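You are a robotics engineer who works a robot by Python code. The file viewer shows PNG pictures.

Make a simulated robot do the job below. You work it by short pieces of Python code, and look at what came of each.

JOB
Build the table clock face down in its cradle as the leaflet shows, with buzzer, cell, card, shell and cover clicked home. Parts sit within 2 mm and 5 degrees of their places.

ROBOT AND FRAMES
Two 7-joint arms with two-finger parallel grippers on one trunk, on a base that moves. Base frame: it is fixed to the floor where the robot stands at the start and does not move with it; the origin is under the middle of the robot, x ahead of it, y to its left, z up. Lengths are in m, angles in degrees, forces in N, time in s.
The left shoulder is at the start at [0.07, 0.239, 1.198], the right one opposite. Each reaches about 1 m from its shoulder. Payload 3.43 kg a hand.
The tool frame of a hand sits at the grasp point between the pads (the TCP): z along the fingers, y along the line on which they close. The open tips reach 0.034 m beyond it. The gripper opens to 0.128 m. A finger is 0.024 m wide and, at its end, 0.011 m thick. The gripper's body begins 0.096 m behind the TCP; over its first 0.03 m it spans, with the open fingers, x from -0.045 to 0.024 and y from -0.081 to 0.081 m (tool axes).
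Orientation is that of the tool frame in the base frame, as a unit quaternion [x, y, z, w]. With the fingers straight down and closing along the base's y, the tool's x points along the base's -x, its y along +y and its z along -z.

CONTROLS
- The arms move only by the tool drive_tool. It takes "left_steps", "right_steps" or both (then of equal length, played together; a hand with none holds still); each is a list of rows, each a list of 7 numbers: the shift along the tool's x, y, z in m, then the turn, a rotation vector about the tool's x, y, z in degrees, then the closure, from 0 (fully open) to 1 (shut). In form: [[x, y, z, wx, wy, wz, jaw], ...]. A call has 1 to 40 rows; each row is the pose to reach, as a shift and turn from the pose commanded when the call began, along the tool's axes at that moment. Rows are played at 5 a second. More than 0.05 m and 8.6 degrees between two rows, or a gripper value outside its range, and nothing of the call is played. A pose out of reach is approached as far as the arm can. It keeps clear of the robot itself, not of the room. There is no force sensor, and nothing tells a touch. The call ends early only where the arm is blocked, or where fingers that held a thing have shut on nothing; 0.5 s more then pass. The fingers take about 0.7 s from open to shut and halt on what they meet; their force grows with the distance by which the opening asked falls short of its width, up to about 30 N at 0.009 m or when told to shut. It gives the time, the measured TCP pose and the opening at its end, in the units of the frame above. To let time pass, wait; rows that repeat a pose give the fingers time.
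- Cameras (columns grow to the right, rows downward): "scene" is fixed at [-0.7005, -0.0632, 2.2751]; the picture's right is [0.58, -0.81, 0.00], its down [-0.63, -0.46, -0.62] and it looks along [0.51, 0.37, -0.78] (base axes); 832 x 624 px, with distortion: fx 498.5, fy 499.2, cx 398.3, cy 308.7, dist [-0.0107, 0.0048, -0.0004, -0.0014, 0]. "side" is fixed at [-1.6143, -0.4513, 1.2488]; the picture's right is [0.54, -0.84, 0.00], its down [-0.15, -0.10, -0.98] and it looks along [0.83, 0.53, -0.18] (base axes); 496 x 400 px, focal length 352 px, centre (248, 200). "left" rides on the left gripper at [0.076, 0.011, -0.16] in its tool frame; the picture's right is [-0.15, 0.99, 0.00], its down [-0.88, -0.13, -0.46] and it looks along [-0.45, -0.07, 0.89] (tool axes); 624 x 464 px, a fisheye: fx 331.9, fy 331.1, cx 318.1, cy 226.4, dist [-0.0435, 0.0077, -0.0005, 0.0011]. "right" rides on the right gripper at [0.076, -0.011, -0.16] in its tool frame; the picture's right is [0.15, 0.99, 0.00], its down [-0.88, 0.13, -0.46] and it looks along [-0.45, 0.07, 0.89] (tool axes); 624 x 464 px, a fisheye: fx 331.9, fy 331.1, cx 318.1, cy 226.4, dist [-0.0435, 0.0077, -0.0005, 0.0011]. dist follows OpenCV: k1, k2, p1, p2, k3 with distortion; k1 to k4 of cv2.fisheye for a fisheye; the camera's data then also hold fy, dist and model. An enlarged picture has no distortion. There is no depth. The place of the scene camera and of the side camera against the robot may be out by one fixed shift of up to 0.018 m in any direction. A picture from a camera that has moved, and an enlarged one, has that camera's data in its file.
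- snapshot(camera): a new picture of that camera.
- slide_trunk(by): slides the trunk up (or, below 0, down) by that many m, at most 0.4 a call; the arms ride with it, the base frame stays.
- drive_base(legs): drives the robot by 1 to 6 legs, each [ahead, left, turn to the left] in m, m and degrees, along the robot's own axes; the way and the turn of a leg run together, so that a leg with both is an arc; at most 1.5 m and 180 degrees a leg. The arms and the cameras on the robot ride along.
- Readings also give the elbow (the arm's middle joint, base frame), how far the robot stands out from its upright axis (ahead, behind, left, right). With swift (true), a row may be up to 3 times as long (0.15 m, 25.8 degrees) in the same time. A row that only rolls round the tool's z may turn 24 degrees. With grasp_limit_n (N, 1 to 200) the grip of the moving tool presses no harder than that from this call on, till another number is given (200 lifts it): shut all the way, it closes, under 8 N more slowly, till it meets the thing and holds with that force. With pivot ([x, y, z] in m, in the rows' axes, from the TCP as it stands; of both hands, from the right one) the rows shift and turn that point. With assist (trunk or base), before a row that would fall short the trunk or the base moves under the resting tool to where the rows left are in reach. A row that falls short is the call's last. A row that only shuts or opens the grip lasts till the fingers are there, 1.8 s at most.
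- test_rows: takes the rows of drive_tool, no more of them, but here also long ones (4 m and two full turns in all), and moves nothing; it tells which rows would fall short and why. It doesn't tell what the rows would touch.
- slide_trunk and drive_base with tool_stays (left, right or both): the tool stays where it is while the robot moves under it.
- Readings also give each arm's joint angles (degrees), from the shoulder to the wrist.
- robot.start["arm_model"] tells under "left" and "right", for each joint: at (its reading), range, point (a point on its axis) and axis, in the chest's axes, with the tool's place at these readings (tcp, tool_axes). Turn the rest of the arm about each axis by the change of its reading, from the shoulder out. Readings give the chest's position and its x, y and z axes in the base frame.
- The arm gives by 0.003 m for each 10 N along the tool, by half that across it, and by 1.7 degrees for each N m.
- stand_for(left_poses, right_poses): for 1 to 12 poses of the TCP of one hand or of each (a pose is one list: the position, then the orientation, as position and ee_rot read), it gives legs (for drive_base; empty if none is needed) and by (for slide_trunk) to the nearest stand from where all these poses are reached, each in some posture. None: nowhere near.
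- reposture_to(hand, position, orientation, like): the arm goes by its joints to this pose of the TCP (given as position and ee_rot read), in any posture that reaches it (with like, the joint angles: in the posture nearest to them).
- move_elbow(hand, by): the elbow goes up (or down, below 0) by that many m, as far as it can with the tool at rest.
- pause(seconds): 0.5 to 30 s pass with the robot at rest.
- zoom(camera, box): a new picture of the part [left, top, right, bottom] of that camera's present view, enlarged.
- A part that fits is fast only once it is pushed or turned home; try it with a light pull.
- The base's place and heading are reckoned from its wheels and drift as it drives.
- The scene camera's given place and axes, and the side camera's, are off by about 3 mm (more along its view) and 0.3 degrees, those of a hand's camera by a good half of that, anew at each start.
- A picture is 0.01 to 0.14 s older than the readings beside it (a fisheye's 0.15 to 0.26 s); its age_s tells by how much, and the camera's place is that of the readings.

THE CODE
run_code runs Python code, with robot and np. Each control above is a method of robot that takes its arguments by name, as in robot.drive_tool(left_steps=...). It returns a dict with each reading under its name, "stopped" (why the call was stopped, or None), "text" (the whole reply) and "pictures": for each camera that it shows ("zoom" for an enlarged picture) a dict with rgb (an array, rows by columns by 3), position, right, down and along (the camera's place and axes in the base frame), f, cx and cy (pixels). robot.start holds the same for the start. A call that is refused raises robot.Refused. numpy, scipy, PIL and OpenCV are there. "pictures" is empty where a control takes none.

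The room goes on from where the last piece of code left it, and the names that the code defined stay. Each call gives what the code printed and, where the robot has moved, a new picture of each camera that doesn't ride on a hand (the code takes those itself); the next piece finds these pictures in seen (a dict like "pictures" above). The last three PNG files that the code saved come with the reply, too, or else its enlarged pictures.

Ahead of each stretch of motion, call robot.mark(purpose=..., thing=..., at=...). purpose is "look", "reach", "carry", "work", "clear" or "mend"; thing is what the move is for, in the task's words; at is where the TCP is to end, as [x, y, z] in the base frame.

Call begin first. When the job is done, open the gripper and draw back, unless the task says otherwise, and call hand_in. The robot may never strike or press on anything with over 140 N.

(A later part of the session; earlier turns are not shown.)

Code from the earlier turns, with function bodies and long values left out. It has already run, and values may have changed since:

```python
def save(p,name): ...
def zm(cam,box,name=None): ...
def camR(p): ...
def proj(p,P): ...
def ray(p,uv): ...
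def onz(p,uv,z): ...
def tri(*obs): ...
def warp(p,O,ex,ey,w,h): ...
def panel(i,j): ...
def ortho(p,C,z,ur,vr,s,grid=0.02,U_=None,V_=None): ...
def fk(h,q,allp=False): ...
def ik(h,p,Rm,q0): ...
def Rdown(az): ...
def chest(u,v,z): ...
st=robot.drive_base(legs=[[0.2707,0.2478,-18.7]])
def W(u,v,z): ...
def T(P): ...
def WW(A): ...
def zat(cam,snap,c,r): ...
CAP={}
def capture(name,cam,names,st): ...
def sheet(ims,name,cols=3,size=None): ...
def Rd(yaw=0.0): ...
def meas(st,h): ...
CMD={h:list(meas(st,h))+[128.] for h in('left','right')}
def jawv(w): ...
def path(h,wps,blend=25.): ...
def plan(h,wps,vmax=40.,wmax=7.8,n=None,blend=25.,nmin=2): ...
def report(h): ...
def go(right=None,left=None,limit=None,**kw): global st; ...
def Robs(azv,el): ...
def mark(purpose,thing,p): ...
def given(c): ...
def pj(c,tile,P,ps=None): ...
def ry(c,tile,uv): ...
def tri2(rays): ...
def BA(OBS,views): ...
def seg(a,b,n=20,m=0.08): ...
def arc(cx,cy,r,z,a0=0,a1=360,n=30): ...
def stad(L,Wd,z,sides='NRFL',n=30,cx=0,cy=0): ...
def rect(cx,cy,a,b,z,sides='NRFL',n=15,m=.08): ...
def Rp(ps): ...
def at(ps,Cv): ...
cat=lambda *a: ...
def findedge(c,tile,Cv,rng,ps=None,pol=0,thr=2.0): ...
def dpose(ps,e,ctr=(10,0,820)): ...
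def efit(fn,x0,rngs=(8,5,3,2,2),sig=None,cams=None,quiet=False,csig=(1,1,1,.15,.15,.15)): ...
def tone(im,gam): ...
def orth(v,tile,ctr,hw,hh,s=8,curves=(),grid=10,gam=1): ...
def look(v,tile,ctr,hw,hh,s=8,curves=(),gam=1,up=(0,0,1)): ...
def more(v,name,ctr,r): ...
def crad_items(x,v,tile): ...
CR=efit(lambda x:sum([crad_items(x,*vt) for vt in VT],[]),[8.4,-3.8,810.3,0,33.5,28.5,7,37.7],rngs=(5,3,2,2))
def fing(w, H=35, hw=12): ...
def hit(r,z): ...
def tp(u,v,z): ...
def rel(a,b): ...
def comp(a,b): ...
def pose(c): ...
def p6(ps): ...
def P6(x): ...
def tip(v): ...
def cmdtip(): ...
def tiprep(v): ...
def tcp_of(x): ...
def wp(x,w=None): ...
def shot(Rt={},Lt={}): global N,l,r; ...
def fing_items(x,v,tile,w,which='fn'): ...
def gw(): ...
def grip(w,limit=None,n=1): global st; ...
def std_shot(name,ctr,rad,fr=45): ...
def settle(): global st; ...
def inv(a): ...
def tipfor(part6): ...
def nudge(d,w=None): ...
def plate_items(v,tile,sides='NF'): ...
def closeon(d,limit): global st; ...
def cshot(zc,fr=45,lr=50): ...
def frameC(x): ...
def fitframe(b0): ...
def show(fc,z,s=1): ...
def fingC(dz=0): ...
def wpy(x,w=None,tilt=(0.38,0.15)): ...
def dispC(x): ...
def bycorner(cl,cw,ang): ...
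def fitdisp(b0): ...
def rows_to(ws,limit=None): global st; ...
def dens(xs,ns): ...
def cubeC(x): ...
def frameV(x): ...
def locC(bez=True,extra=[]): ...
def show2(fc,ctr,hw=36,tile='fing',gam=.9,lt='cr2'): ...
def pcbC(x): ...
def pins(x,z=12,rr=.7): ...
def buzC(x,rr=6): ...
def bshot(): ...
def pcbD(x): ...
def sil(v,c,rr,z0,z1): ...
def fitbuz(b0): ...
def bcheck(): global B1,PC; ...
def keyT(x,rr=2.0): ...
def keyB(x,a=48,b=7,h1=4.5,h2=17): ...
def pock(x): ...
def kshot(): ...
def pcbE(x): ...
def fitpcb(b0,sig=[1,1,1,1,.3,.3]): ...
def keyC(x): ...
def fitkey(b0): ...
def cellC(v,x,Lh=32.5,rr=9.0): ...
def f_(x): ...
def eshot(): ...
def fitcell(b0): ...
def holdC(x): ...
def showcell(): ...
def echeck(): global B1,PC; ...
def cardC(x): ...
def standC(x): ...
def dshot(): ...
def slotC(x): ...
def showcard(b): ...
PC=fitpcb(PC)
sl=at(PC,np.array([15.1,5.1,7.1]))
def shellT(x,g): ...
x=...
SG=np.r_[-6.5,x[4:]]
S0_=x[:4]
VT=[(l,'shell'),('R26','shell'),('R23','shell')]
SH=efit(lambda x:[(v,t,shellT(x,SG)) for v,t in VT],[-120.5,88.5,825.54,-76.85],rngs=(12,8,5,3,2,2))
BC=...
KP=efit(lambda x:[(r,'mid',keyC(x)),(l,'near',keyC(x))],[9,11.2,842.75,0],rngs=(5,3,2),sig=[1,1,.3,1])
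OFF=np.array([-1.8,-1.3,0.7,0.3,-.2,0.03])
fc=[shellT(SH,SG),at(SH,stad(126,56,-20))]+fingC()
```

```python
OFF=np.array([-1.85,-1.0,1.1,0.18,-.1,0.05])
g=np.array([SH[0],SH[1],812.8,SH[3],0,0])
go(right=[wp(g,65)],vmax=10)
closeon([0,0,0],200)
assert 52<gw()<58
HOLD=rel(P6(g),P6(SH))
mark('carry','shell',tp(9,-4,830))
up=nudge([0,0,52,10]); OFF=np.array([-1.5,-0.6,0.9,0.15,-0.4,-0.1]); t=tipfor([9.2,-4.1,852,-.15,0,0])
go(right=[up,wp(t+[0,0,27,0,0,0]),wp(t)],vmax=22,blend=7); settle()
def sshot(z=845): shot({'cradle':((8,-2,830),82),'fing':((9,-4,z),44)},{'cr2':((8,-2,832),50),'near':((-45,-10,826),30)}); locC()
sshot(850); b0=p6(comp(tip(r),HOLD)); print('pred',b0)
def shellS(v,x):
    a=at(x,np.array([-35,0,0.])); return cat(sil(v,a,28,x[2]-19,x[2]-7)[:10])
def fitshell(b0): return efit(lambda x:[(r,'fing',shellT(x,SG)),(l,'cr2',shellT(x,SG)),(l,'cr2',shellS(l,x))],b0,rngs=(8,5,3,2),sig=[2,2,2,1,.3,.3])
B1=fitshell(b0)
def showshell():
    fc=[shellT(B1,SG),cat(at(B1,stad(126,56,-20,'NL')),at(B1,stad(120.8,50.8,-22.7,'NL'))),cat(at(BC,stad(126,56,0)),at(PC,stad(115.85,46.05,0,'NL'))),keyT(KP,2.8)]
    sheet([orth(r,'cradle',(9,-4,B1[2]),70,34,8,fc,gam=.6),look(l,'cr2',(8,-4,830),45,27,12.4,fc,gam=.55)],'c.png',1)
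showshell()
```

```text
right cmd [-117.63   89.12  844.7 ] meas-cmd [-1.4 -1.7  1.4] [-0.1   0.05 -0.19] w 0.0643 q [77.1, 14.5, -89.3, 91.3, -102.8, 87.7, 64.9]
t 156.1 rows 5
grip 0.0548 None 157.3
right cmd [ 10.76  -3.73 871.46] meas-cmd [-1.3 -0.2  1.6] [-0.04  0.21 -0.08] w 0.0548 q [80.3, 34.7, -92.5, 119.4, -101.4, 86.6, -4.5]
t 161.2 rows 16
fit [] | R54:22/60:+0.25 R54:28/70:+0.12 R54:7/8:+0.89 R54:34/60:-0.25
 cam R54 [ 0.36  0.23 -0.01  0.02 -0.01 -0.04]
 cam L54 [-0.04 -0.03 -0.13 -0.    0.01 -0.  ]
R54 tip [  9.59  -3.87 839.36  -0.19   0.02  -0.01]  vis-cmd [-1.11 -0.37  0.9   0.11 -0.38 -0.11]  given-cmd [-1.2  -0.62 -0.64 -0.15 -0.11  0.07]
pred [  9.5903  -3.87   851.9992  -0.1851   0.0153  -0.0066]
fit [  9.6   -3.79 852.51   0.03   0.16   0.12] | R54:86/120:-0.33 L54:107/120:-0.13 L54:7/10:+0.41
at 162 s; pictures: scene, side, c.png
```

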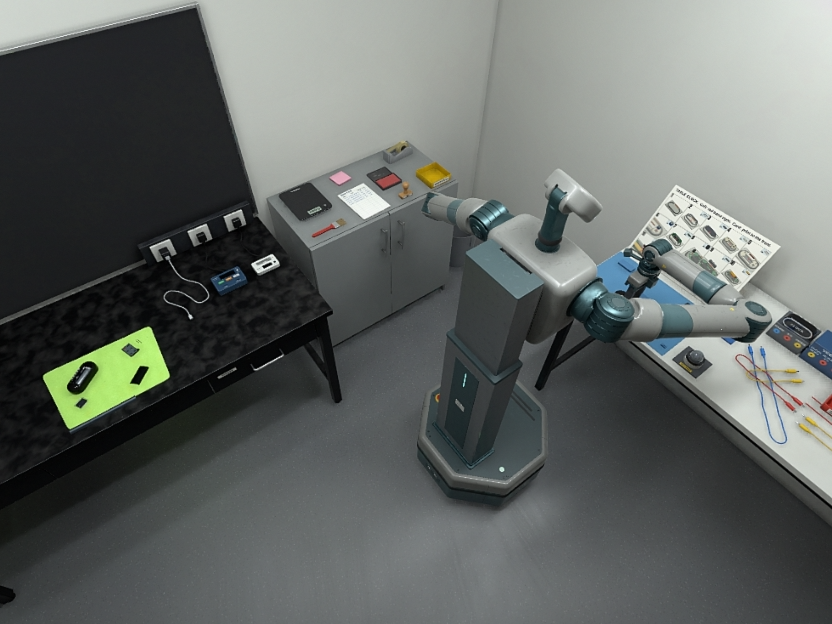

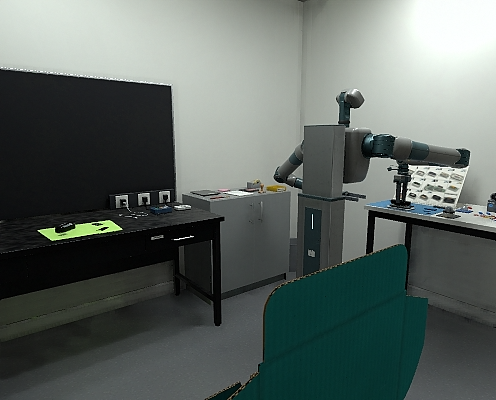

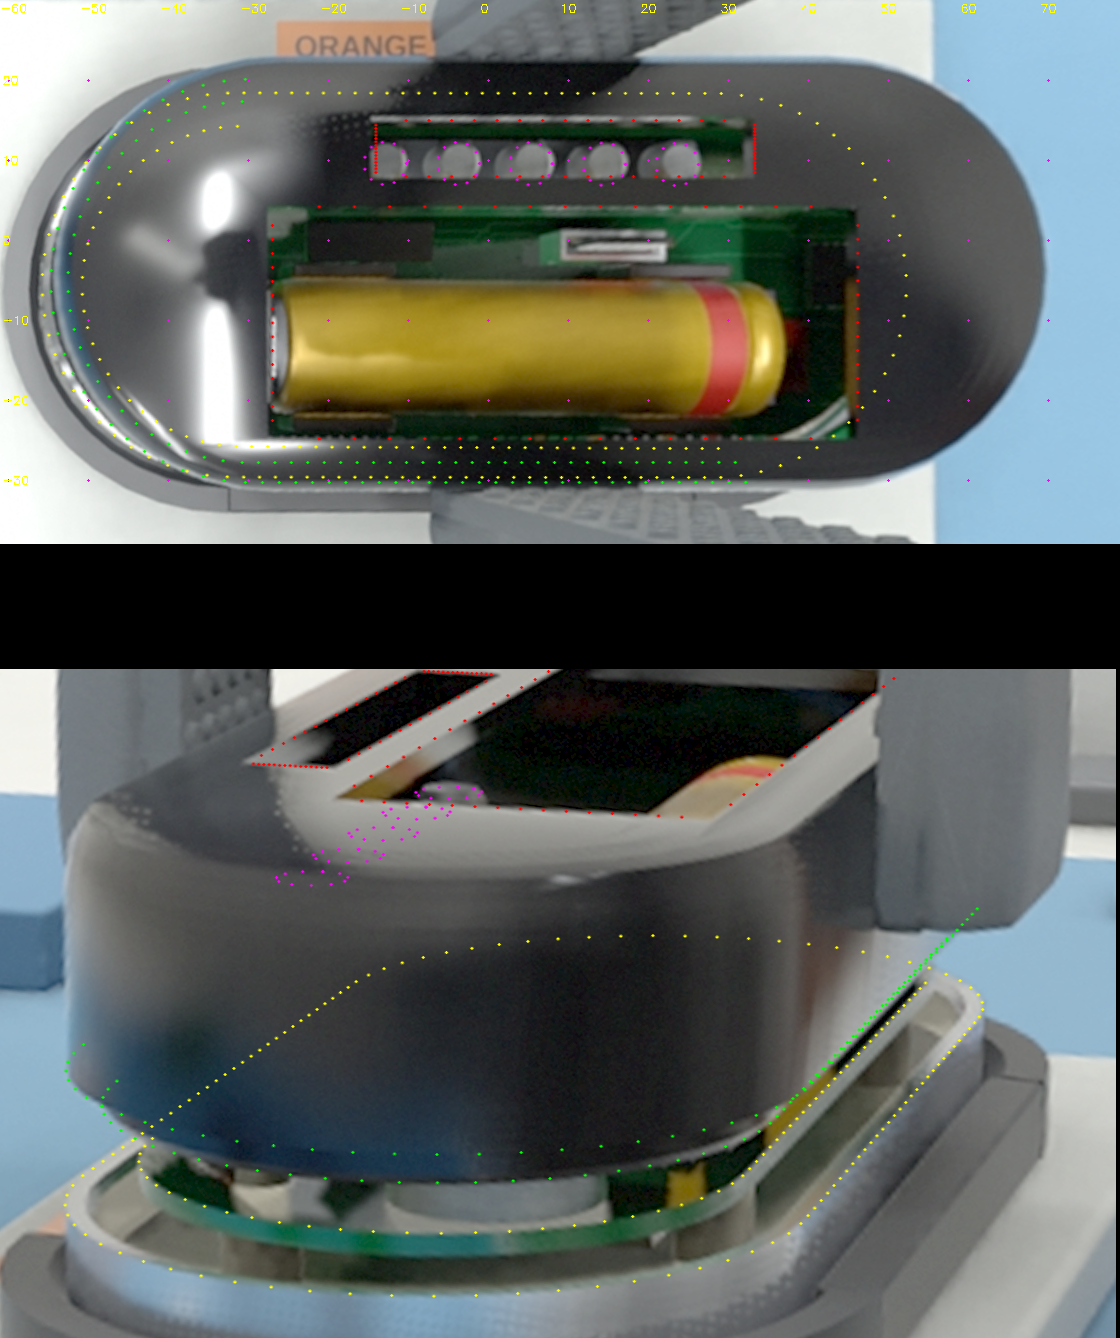

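```python
HOLD=rel(tip(r),P6([9.5,-3.8,852.5,0,.1,.08])); OFF=p6(tip(r))-p6(cmdtip())
xs=[(9.45,-4.05,849.5,-.15,0,0),(9.4,-4.05,846.5,-.15,0,0),(9.25,-3.9,845.2,-.1,0,0),(9.15,-3.9,842.9,-.05,0,0)]
rows_to(dens([tipfor(x) for x in xs],[2,2,2,2])); settle()
def scheck(dz=None):
    global B1
    if dz is None: dz=max(0,(meas(st,'right')[0]-CMD['right'][0])[2]-1.6)
    OFF[2]=0.9+dz; sshot(843); b0=p6(comp(tip(r),HOLD)); print('pred',b0); B1=fitshell(b0); showshell()
scheck()
```

```text
right cmd [ 10.38  -3.8  861.86] meas-cmd [-2.2 -0.6  2.8] [-0.01  0.19 -0.03] w 0.0548 q [79.5, 34.5, -93.0, 118.9, -102.4, 86.2, -4.6]
fit [] | R55:33/60:+0.18 R55:35/70:+0.02 R55:7/8:+0.37 R55:28/60:-0.24
 cam R55 [-0.36 -0.11 -0.41 -0.01  0.04 -0.  ]
 cam L55 [ 0.01 -0.03 -0.02 -0.    0.   -0.  ]
R55 tip [  8.76  -4.14 830.53  -0.24  -0.1   -0.05]  vis-cmd [-1.61 -0.52  1.68  0.11 -0.4  -0.07]  given-cmd [-1.61 -0.48  1.94  0.03 -0.26 -0.02]
pred [  8.6605  -4.0477 843.6767  -0.0501  -0.0112   0.04  ]
fit [  8.79  -4.04 843.58   0.13   0.08   0.02] | R55:85/120:+0.08 L55:95/120:-0.17 L55:10/10:-0.06
at 164 s; pictures: scene, side, c.png
```

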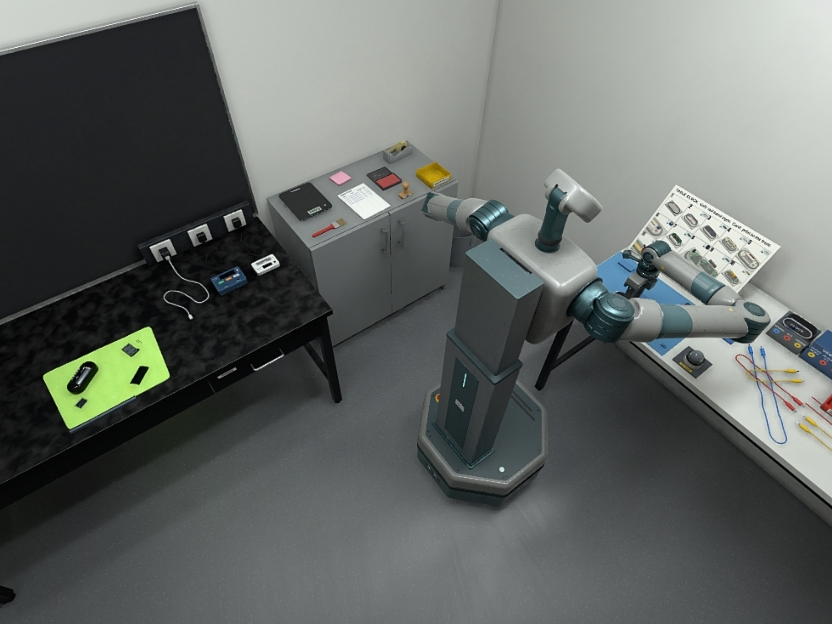

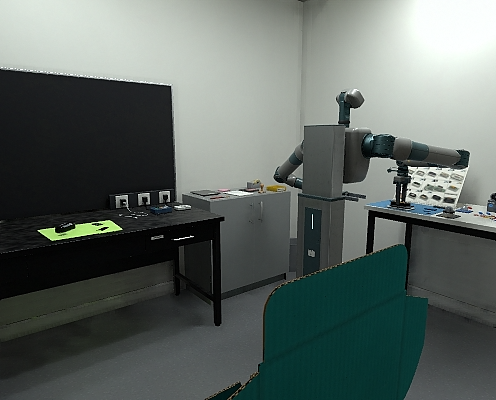

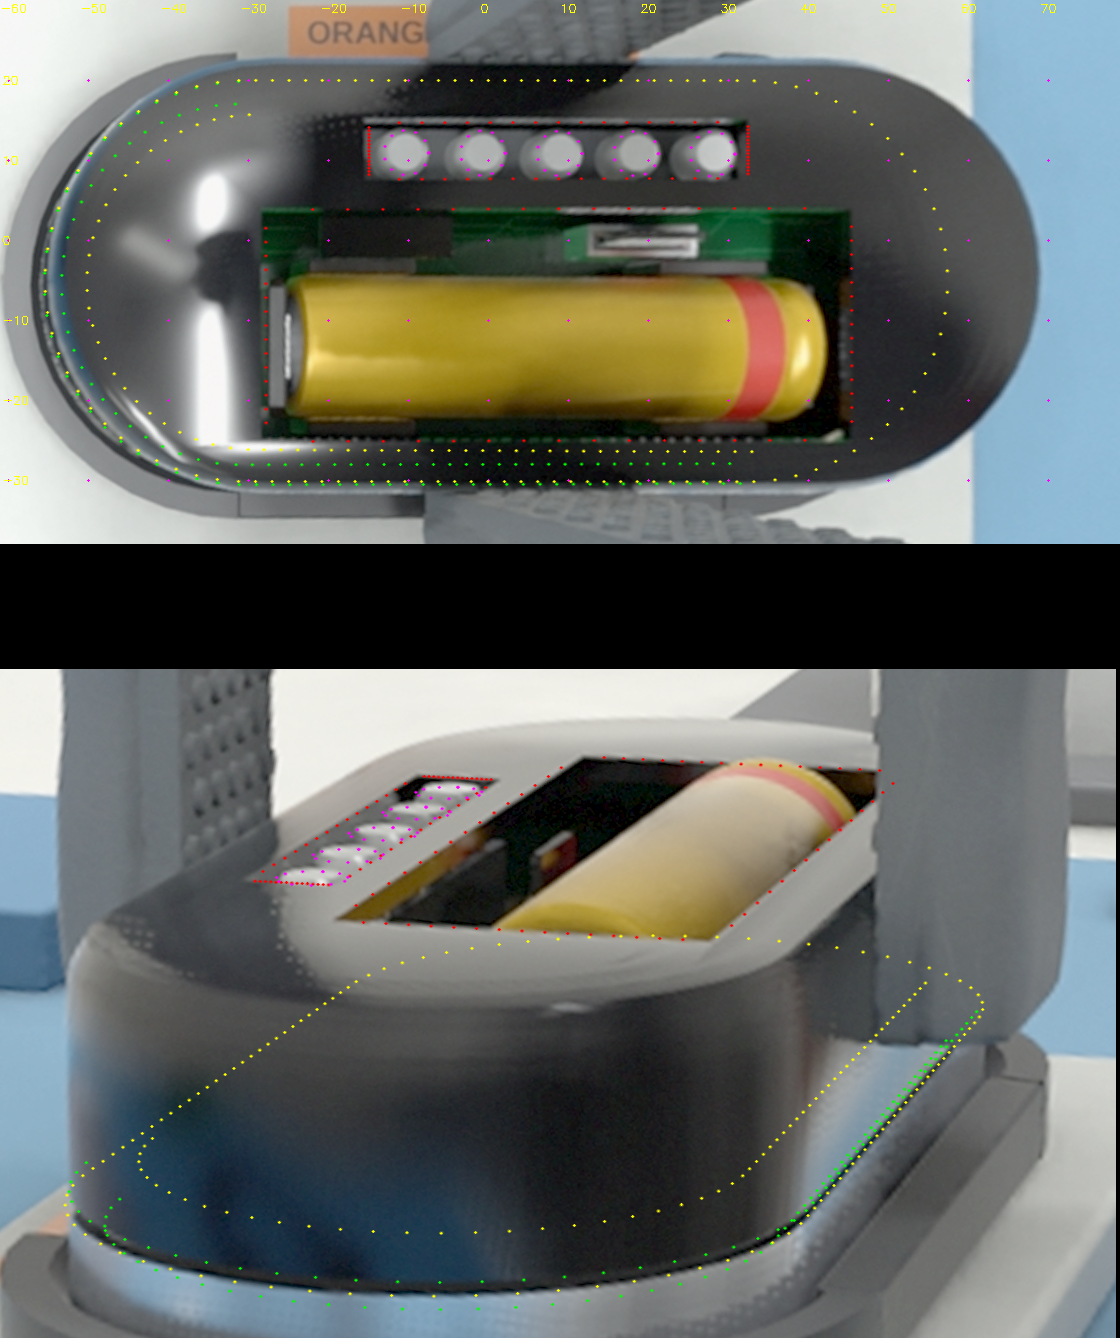

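```python
mark('work','shell',tp(8.8,-4,830))
rows_to([nudge([0,-.2,-1.4]),nudge([0,-.4,-2.8]),nudge([0,-.6,-4.2]),nudge([0,-.8,-5.4])]); settle()
OFF[:2]=[-1.6,.3]
scheck(5.5)
def seam(v): return look(v,'near',(-45,-10,824),26,9,21,gam=.5)
sheet([seam('L55'),seam(l)],'b.png',1)
```

```text
right cmd [ 10.38  -4.6  856.46] meas-cmd [-1.  -0.8  6.5] [-0.07  0.1  -0.03] w 0.0548 q [79.4, 34.4, -93.0, 118.6, -102.4, 86.2, -4.8]
fit [] | R56:30/60:+0.26 R56:33/70:+0.01 R56:7/8:+0.49 R56:30/60:-0.28
 cam R56 [ 0.24  0.12 -0.36  0.    0.   -0.02]
 cam L56 [-0.   -0.07 -0.06 -0.    0.   -0.  ]
R56 tip [  9.01  -4.02 829.5   -0.26  -0.08  -0.09]  vis-cmd [-1.36  0.4   6.04  0.09 -0.38 -0.11]  given-cmd [-1.41  0.54  5.7  -0.07 -0.16  0.02]
pred [  8.9028  -3.9299 842.6417  -0.0716   0.0044   0.0001]
fit [  9.2   -3.81 842.4    0.07  -0.04   0.06] | R56:82/120:-0.06 L56:89/120:-0.03 L56:10/10:-0.18
at 166 s; pictures: scene, side, c.png, b.png
```

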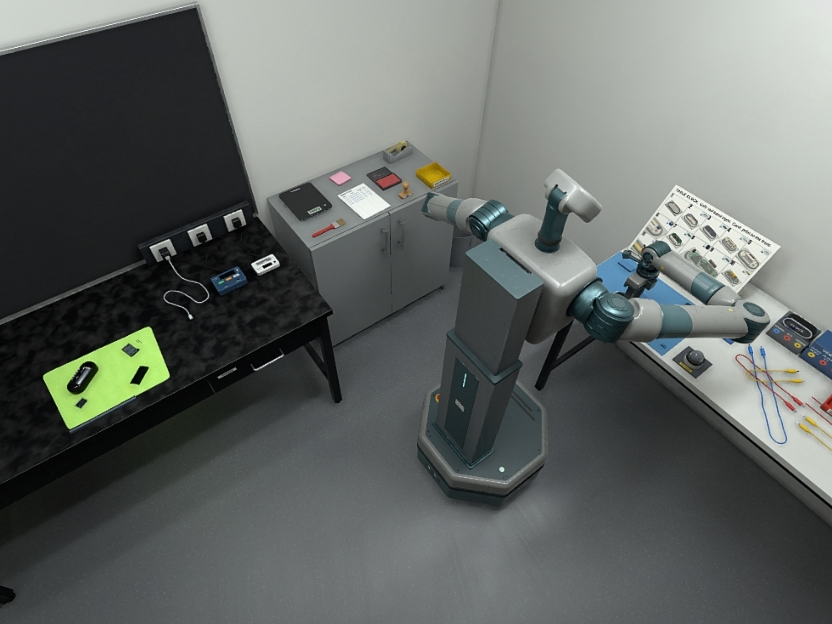

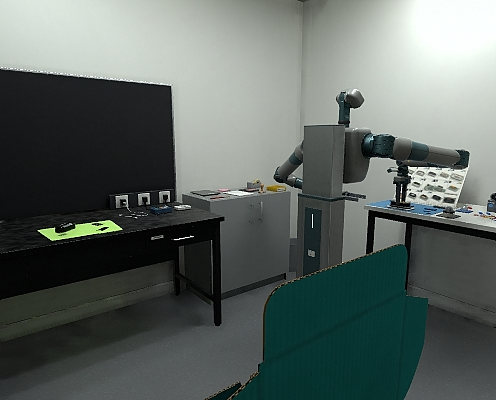

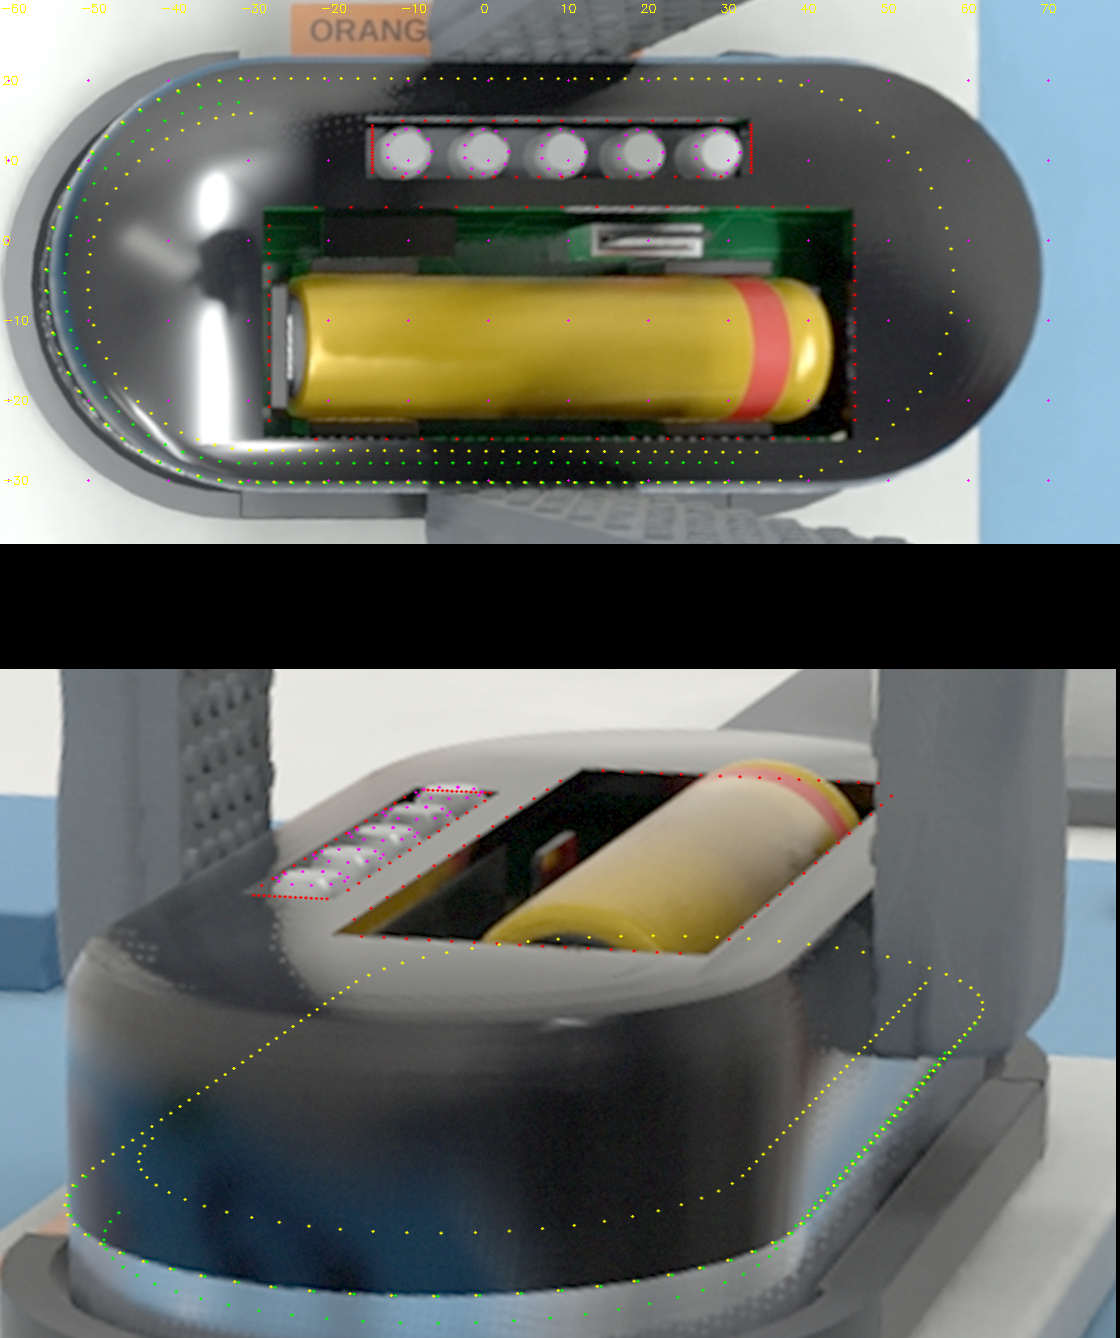

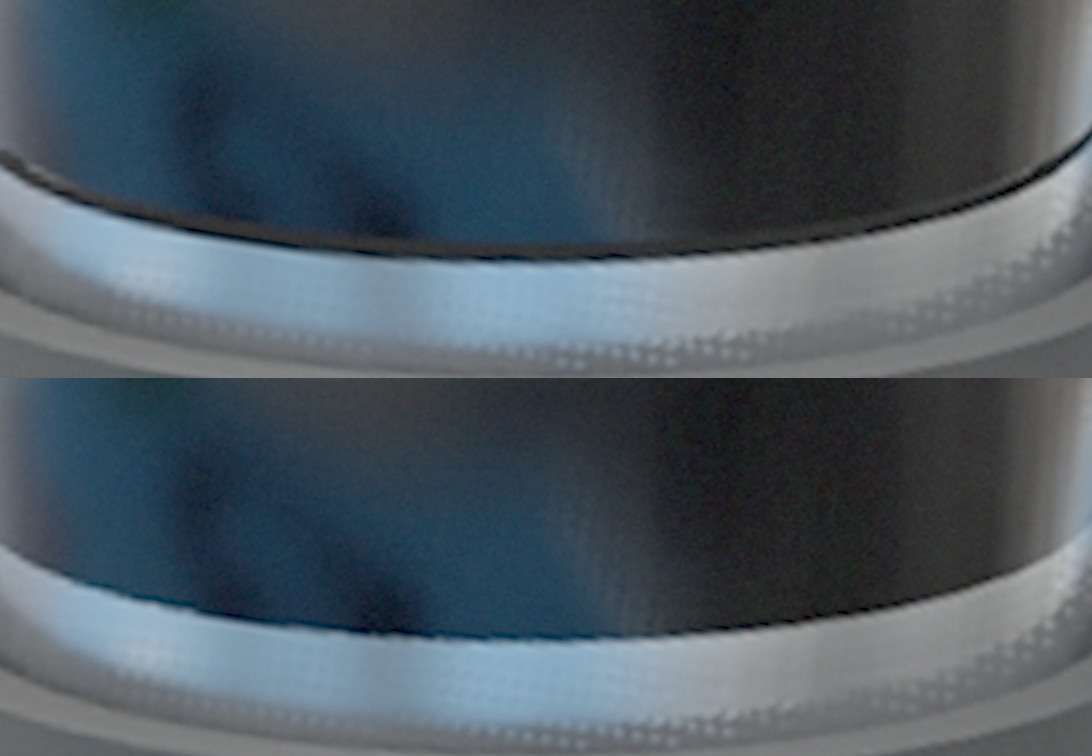

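```python
rows_to([nudge([-.1,.25,2.2]),nudge([-.2,.5,4.4]),nudge([-.4,.6,5.9]),nudge([-.5,.6,6.9])]); settle()
OFF[:2]=[-1.0,-.4]
scheck(0)
sheet([seam('L56'),seam(l)],'b.png',1)
```

```text
right cmd [  9.88  -4.   863.36] meas-cmd [-0.1 -1.   1.9] [ 0.02  0.03 -0.03] w 0.0548 q [79.5, 34.5, -92.8, 119.0, -102.2, 86.4, -4.5]
fit [] | R57:40/60:+0.21 R57:29/70:+0.18 R57:7/8:+0.80 R57:39/60:-0.42
 cam R57 [ 0.04  0.12  0.58  0.03 -0.01  0.01]
 cam L57 [-0.    0.12  0.08  0.   -0.01  0.01]
R57 tip [  8.95  -3.98 831.86  -0.22  -0.05  -0.1 ]  vis-cmd [-0.92 -0.15  1.5   0.13 -0.35 -0.12]  given-cmd [-1.37  1.25  0.74 -0.   -0.03  0.01]
pred [  8.8323  -3.8953 845.0009  -0.035    0.0318  -0.0129]
fit [  9.05  -3.87 844.88   0.17   0.09   0.17] | R57:84/120:-0.01 L57:87/120:-0.07 L57:10/10:-0.07
at 168 s; pictures: scene, side, c.png, b.png
```

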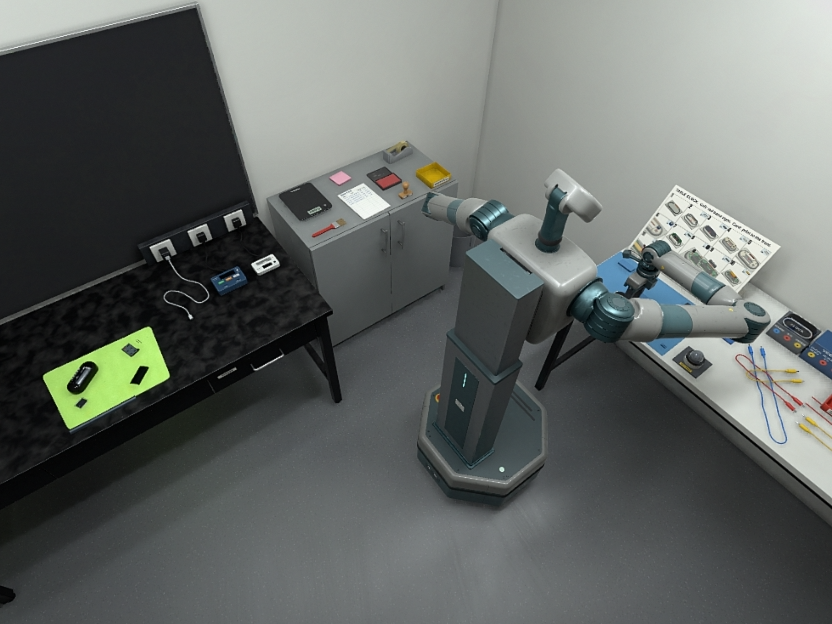

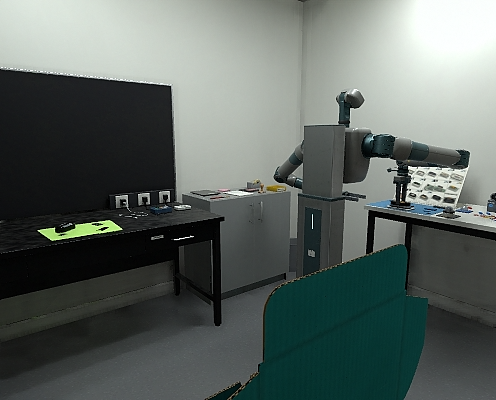

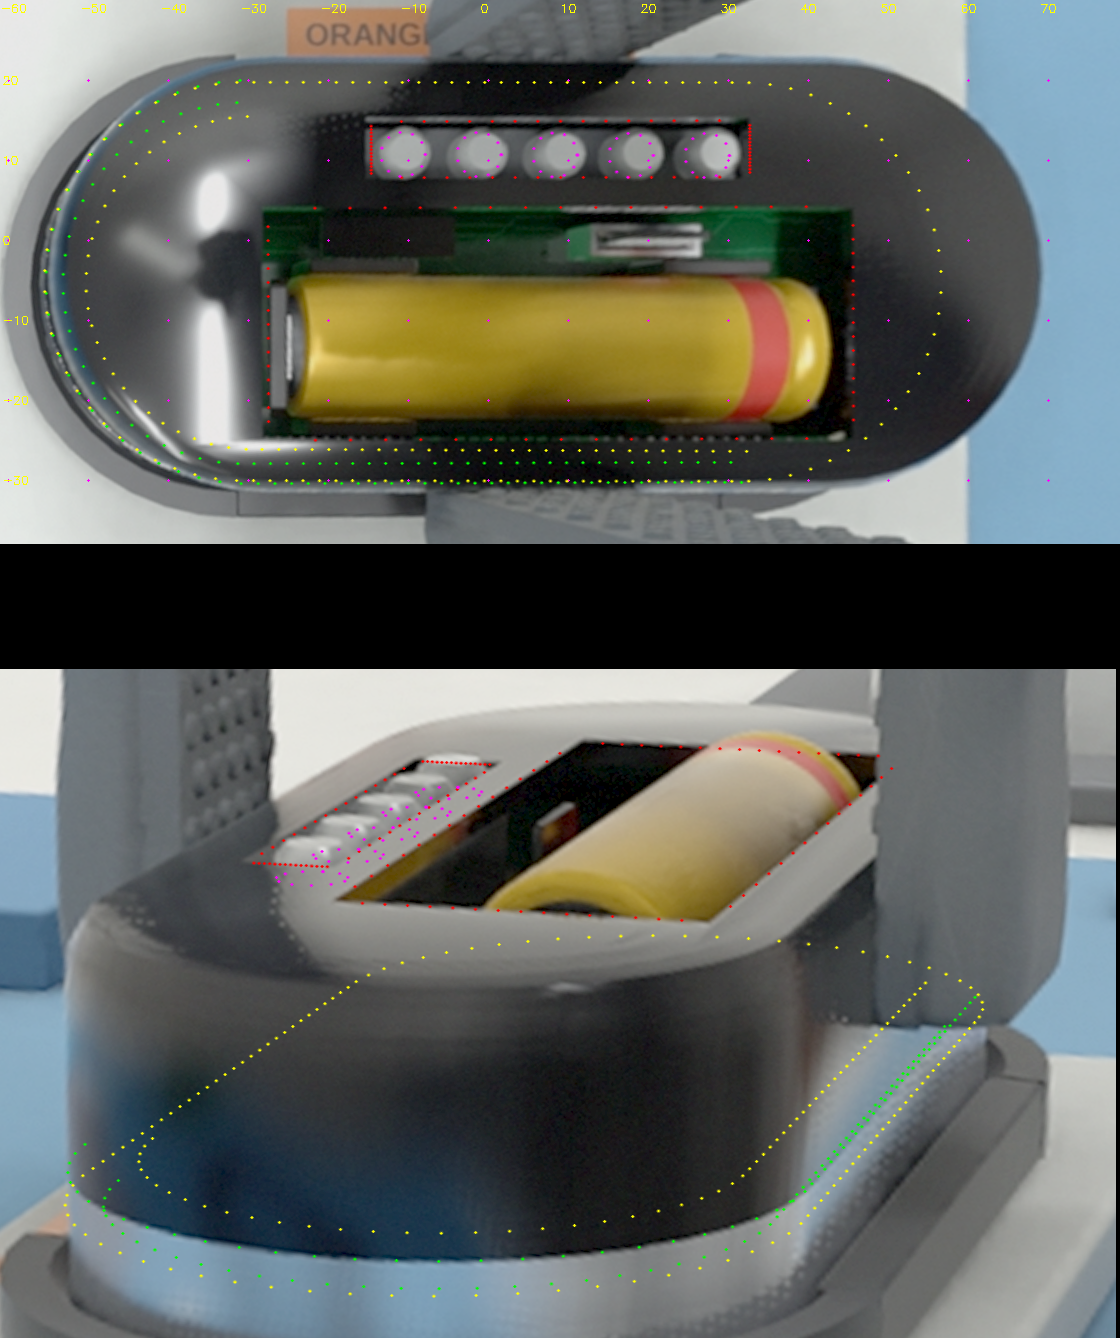

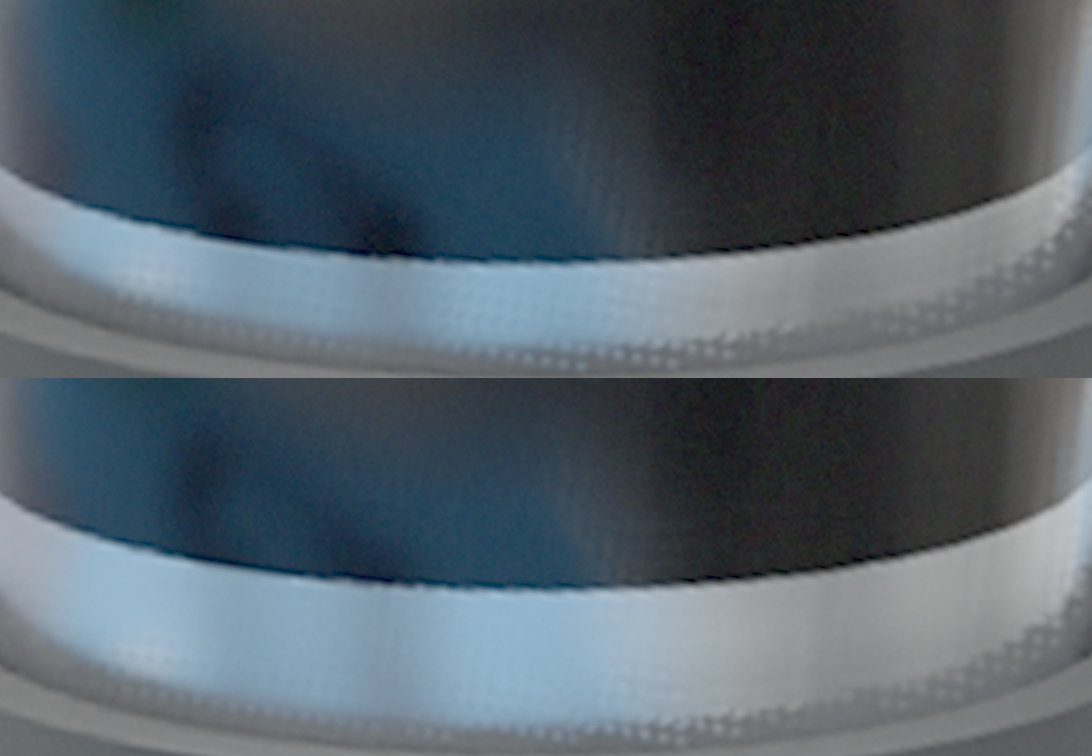

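```python
rows_to([nudge([-.05,-.1,-1]),nudge([-.1,-.25,-1.9]),nudge([-.1,-.25,-2.6])])
mark('clear','shell',tp(8.7,-4,865))
grip(64)
def coverC(x,a=77,b=33,h=6.5): return [at(x,rect(0,0,a-2,b-2,0)),at(x,rect(0,0,a,b,-h))]
CO=np.array([165.3,195.3,811,0])
VT=[('R0','cover'),('L0','cover'),('R1','cover'),('R11','cover'),('R33','cover')]
more(l,'cover',(165,195,808),50)
sheet([orth(v,t,CO[:3],50,27,6,coverC(CO),gam=.6) for v,t in VT]+[look(l,'cover',CO[:3]-[0,0,3],36,19,8.3,coverC(CO),gam=.5)],'a.png',2)
save(look(l,'cover',CO[:3]-[0,0,3],36,14,16,gam=.45),'b.png')
```

```text
right cmd [  9.78  -4.25 860.76] meas-cmd [-0.3 -1.8  2.5] [ 0.02  0.03 -0.03] w 0.0548 q [79.3, 34.5, -92.9, 118.9, -102.5, 86.3, -4.5]
grip 0.0637 None 169.6
at 170 s; pictures: scene, side, a.png, b.png
```

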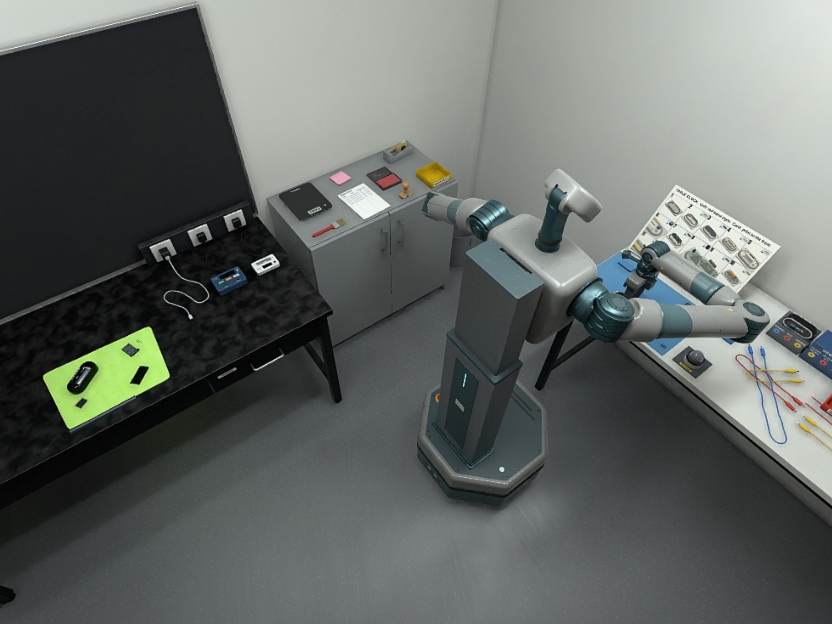

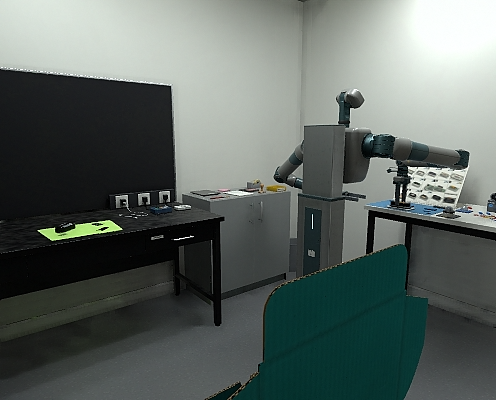

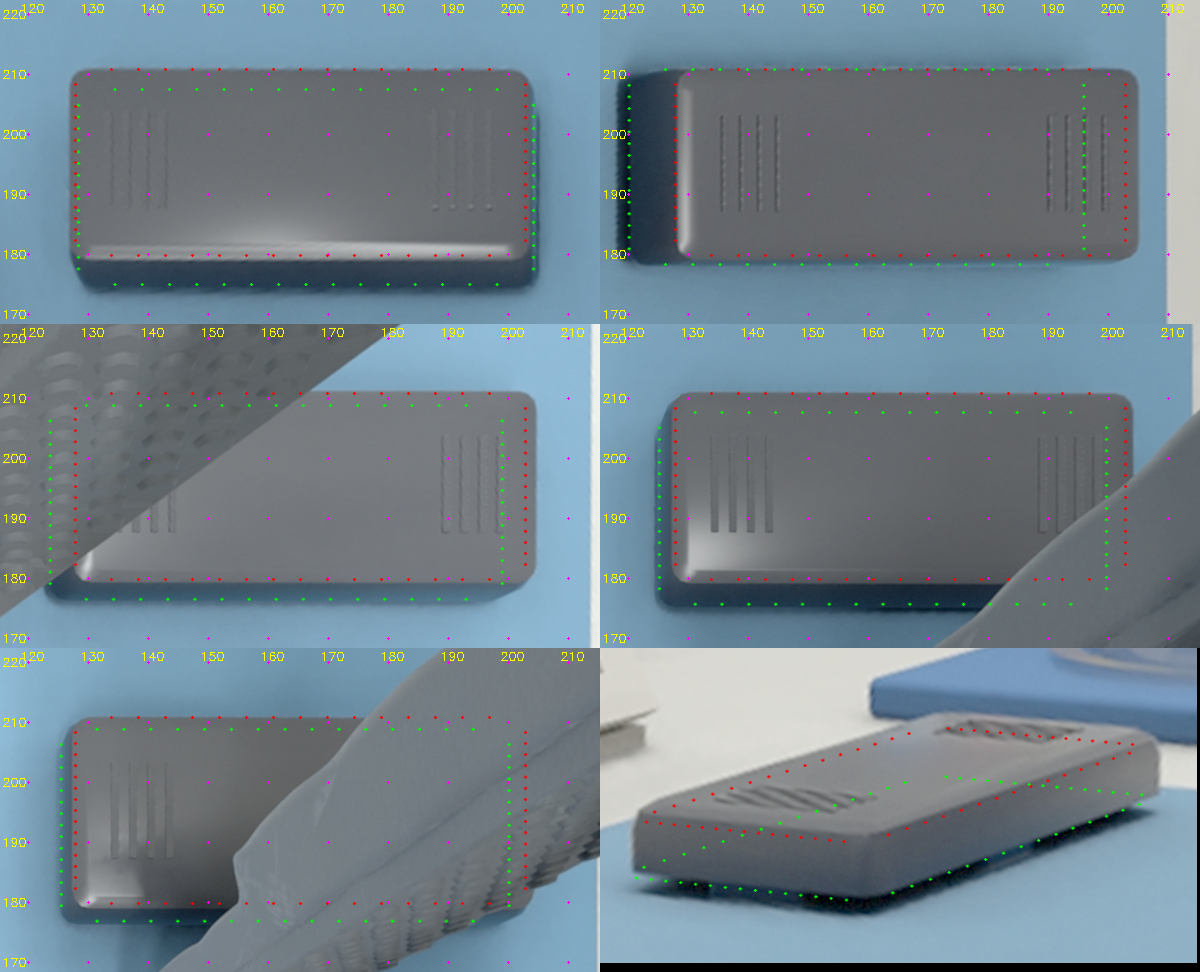

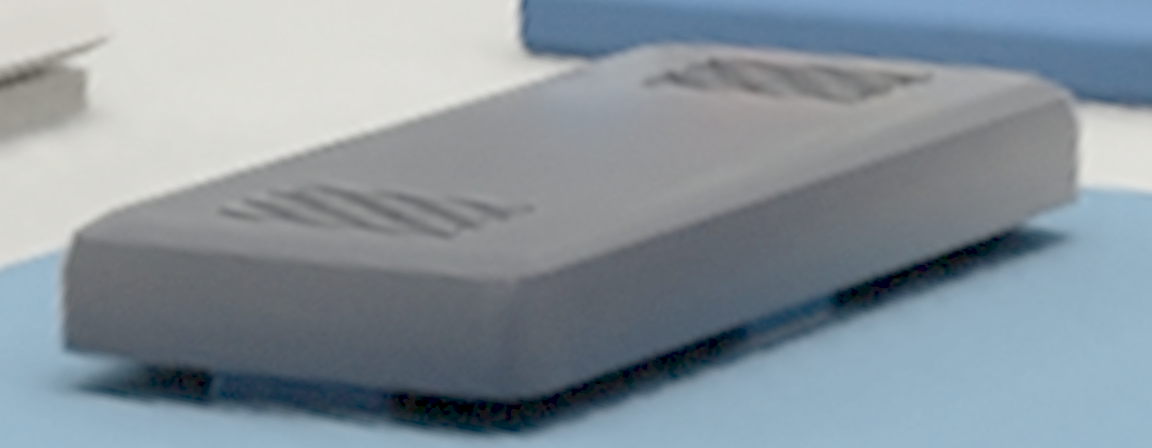

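```python
def covI(v,t,x,g):
    a,b,h,c=g; o=Rp(x).T@(pose(CAP[v])[0]-np.array(x[:3])); fa=''.join(s for s,k in zip('NRFL',(o[1]<-b/2-25,o[0]>a/2+25,o[1]>b/2+25,o[0]<-a/2-25)) if k); aw=''.join(s for s,k in zip('NRFL',(o[1]>-b/2,o[0]<a/2,o[1]<b/2,o[0]>-a/2)) if k)
    if abs(o[2])<.5*abs(o[0]): return [(v,t,at(x,cat(rect(0,0,a,b,-h,fa,m=.12),rect(0,0,a-4,b-4,0,aw,m=.12))))]
    return [(v,t,at(x,rect(0,0,a-.6,b-.6,-c,aw,m=.12)))]+([(v,t,at(x,rect(0,0,a,b,-h,fa,m=.12)))] if fa else [])
VT=[('R0','cover'),('R11','cover'),('R33','cover'),('R1','cover'),(l,'cover')]
x=efit(lambda x:sum([covI(v,t,x[:4],x[4:]) for v,t in VT],[]),[165.3,194.8,812.2,0,78,33,7.8,1.3],rngs=(5,3,2,2),sig=[2,2,2,1,2,2,1,.3])
CO=x[:4]; CG=x[4:]
OFF=np.array([-0.9,-0.7,0.6,-0.03,-.3,-.13])
mark('reach','cover',tp(CO[0],CO[1],806.6))
go(right=[nudge([0,0,30]),wp((CO[0],CO[1],848,CO[3]),45),wp((CO[0],CO[1],815,CO[3]),45)],vmax=35,blend=9); settle()
shot({'cover':((CO[0],CO[1],810),48)},{'cr2':((8,-2,832),50),'cover':((CO[0],CO[1],815),50)})
efit(lambda x:covI(r,'cover',CO,CG),[],rngs=(10,6,4,3,2),cams=[r],csig=(2,2,.3,.1,.1,.3))
efit(lambda x:crad_items(CR,l,'cr2')[2:3],[],rngs=(3,2),cams=[l],csig=(.2,.2,.2,.02,.02,.02))
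tiprep(r)
SC=efit(lambda x:[(l,'cr2',shellT(x,SG)),(l,'cr2',shellS(l,x))],[8.9,-4.05,842.6,0,0,0],rngs=(5,3,2),sig=[.3,1,1,.3,.1,.1])
fc=[cat(*[i[2] for i in covI(r,'cover',CO,CG)])]+fingC()
sheet([orth(r,'cover',CO[:3],48,32,6,fc,gam=.6),look(l,'cover',CO[:3],38,25,7.6,[covI(l,'cover',CO,CG)[0][2]]+fingC(),gam=.6),look(l,'cr2',(8,-4,830),44,29,6.5,[shellT(SC,SG)],gam=.6)],'c.png',2)
```

```text
fit [165.67 194.53 812.36  -0.16  78.46  33.29   7.24   1.33] | R0:30/30:+0.13 R0:13/15:-0.36 R11:16/30:-0.20 R11:18/30:+0.28 R33:11/30:+0.50 R33:17/30:-0.10 R1:15/30:-0.09 R1:0/30:-1.79 L57:43/60:+0.07
right cmd [166.65 195.05 847.4 ] meas-cmd [-0.1 -1.8  1.9] [-0.01  0.08 -0.25] w 0.0445 q [80.9, 37.9, -91.1, 78.9, -95.9, 81.6, -48.1]
t 172.5 rows 12
fit [] | R58:32/45:+0.08 R58:15/15:-0.02
 cam R58 [-0.06 -0.54 -0.02  0.    0.02 -0.14]
fit [] | L58:55/58:+0.01
 cam L58 [ 0.02 -0.03 -0.   -0.   -0.   -0.  ]
R58 tip [165.56 193.81 814.95  -0.3    0.     0.02]  vis-cmd [-1.01 -1.42  0.55 -0.17 -0.3  -0.11]  given-cmd [-1.69 -0.67 -0.35 -0.21 -0.2  -0.02]
fit [  8.92  -4.04 842.53  -0.16  -0.02  -0.06] | L58:89/120:-0.00 L58:10/10:-0.07
at 173 s; pictures: scene, side, c.png
```

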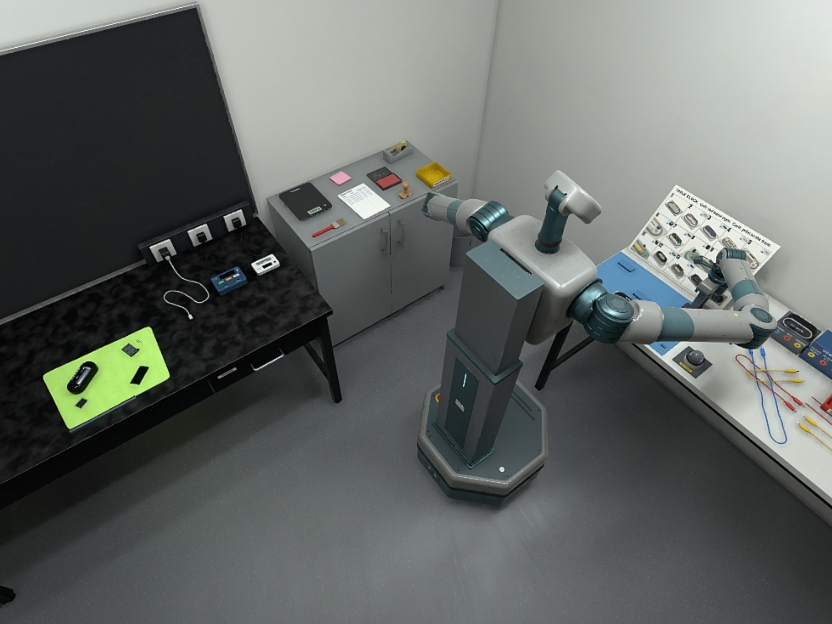

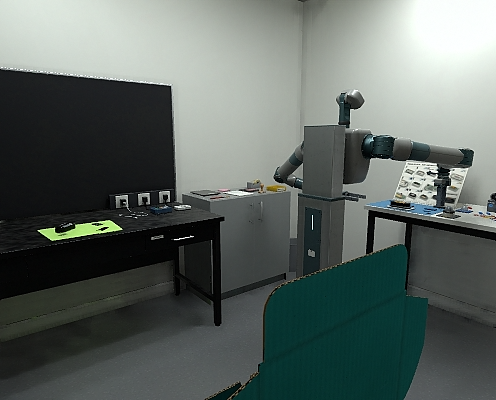

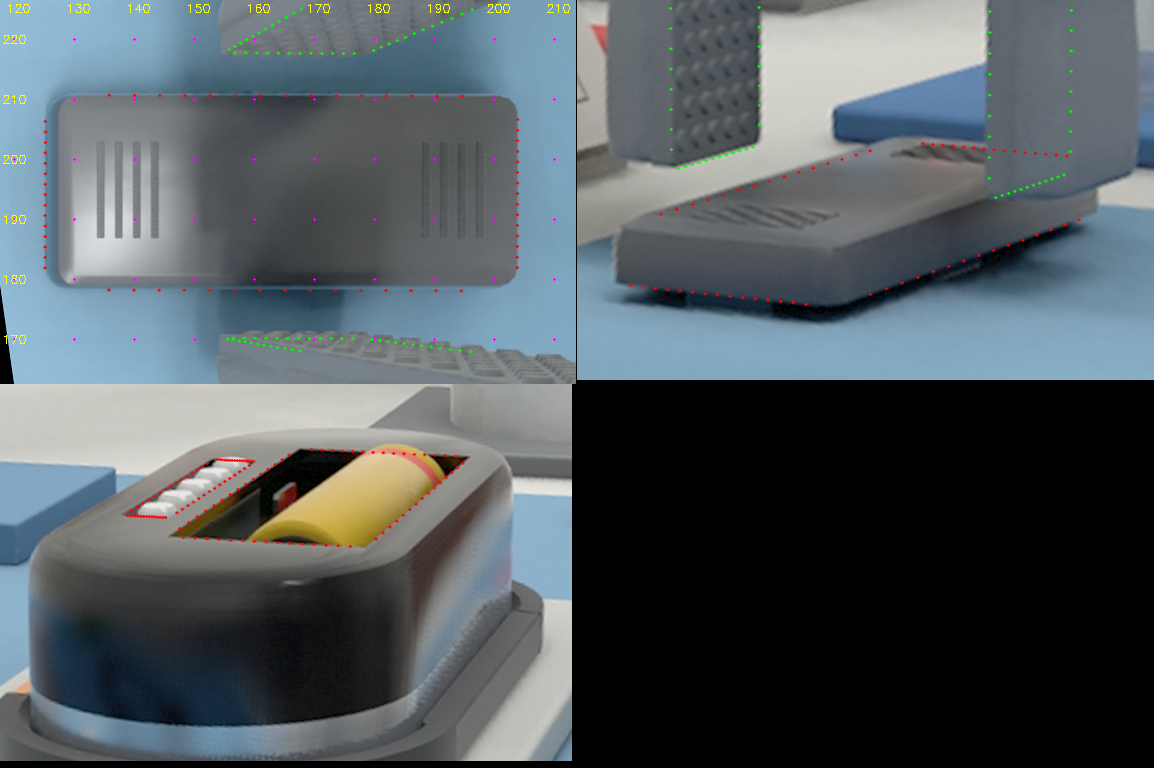

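```python
print(CO,CG,OFF,HOLD)
print(p6(tip(r)),p6(cmdtip()))
```

```text
[165.6722 194.5265 812.3585  -0.1564] [78.4614 33.2911  7.2433  1.3323] [-0.9  -0.7   0.6  -0.03 -0.3  -0.13] (array([-0.0905,  0.0698, 13.143 ]), array([[ 1.    , -0.0032,  0.0015],
       [ 0.0032,  1.    , -0.0015],
       [-0.0015,  0.0015,  1.    ]]))
[165.5629 193.8056 814.9456  -0.2986   0.0026   0.0241] [166.5722 195.2265 814.4     -0.1264   0.3      0.13  ]
at 173 s; pictures: none, as the robot has not moved
```

```python
print([k for k in CAP[r].keys()])
s=robot.snapshot(camera='right'); save(s['pictures']['right']['rgb'],'a.png')
s=robot.snapshot(camera='scene'); save(s['pictures']['scene']['rgb'],'b.png')
s=robot.snapshot(camera='left'); save(s['pictures']['left']['rgb'],'c.png')
import os; print(os.getcwd(), sorted(f for f in os.listdir('.') if f.endswith('png')))
```

```text
['snap', 'st', 'cam', 'prior', 'pose', 'cmd', 'cover']
/workdir/runs/start0 ['a.png', 'b.png', 'c.png', 'l.png', 'r.png']
at 173 s; pictures: a.png, b.png, c.png
```

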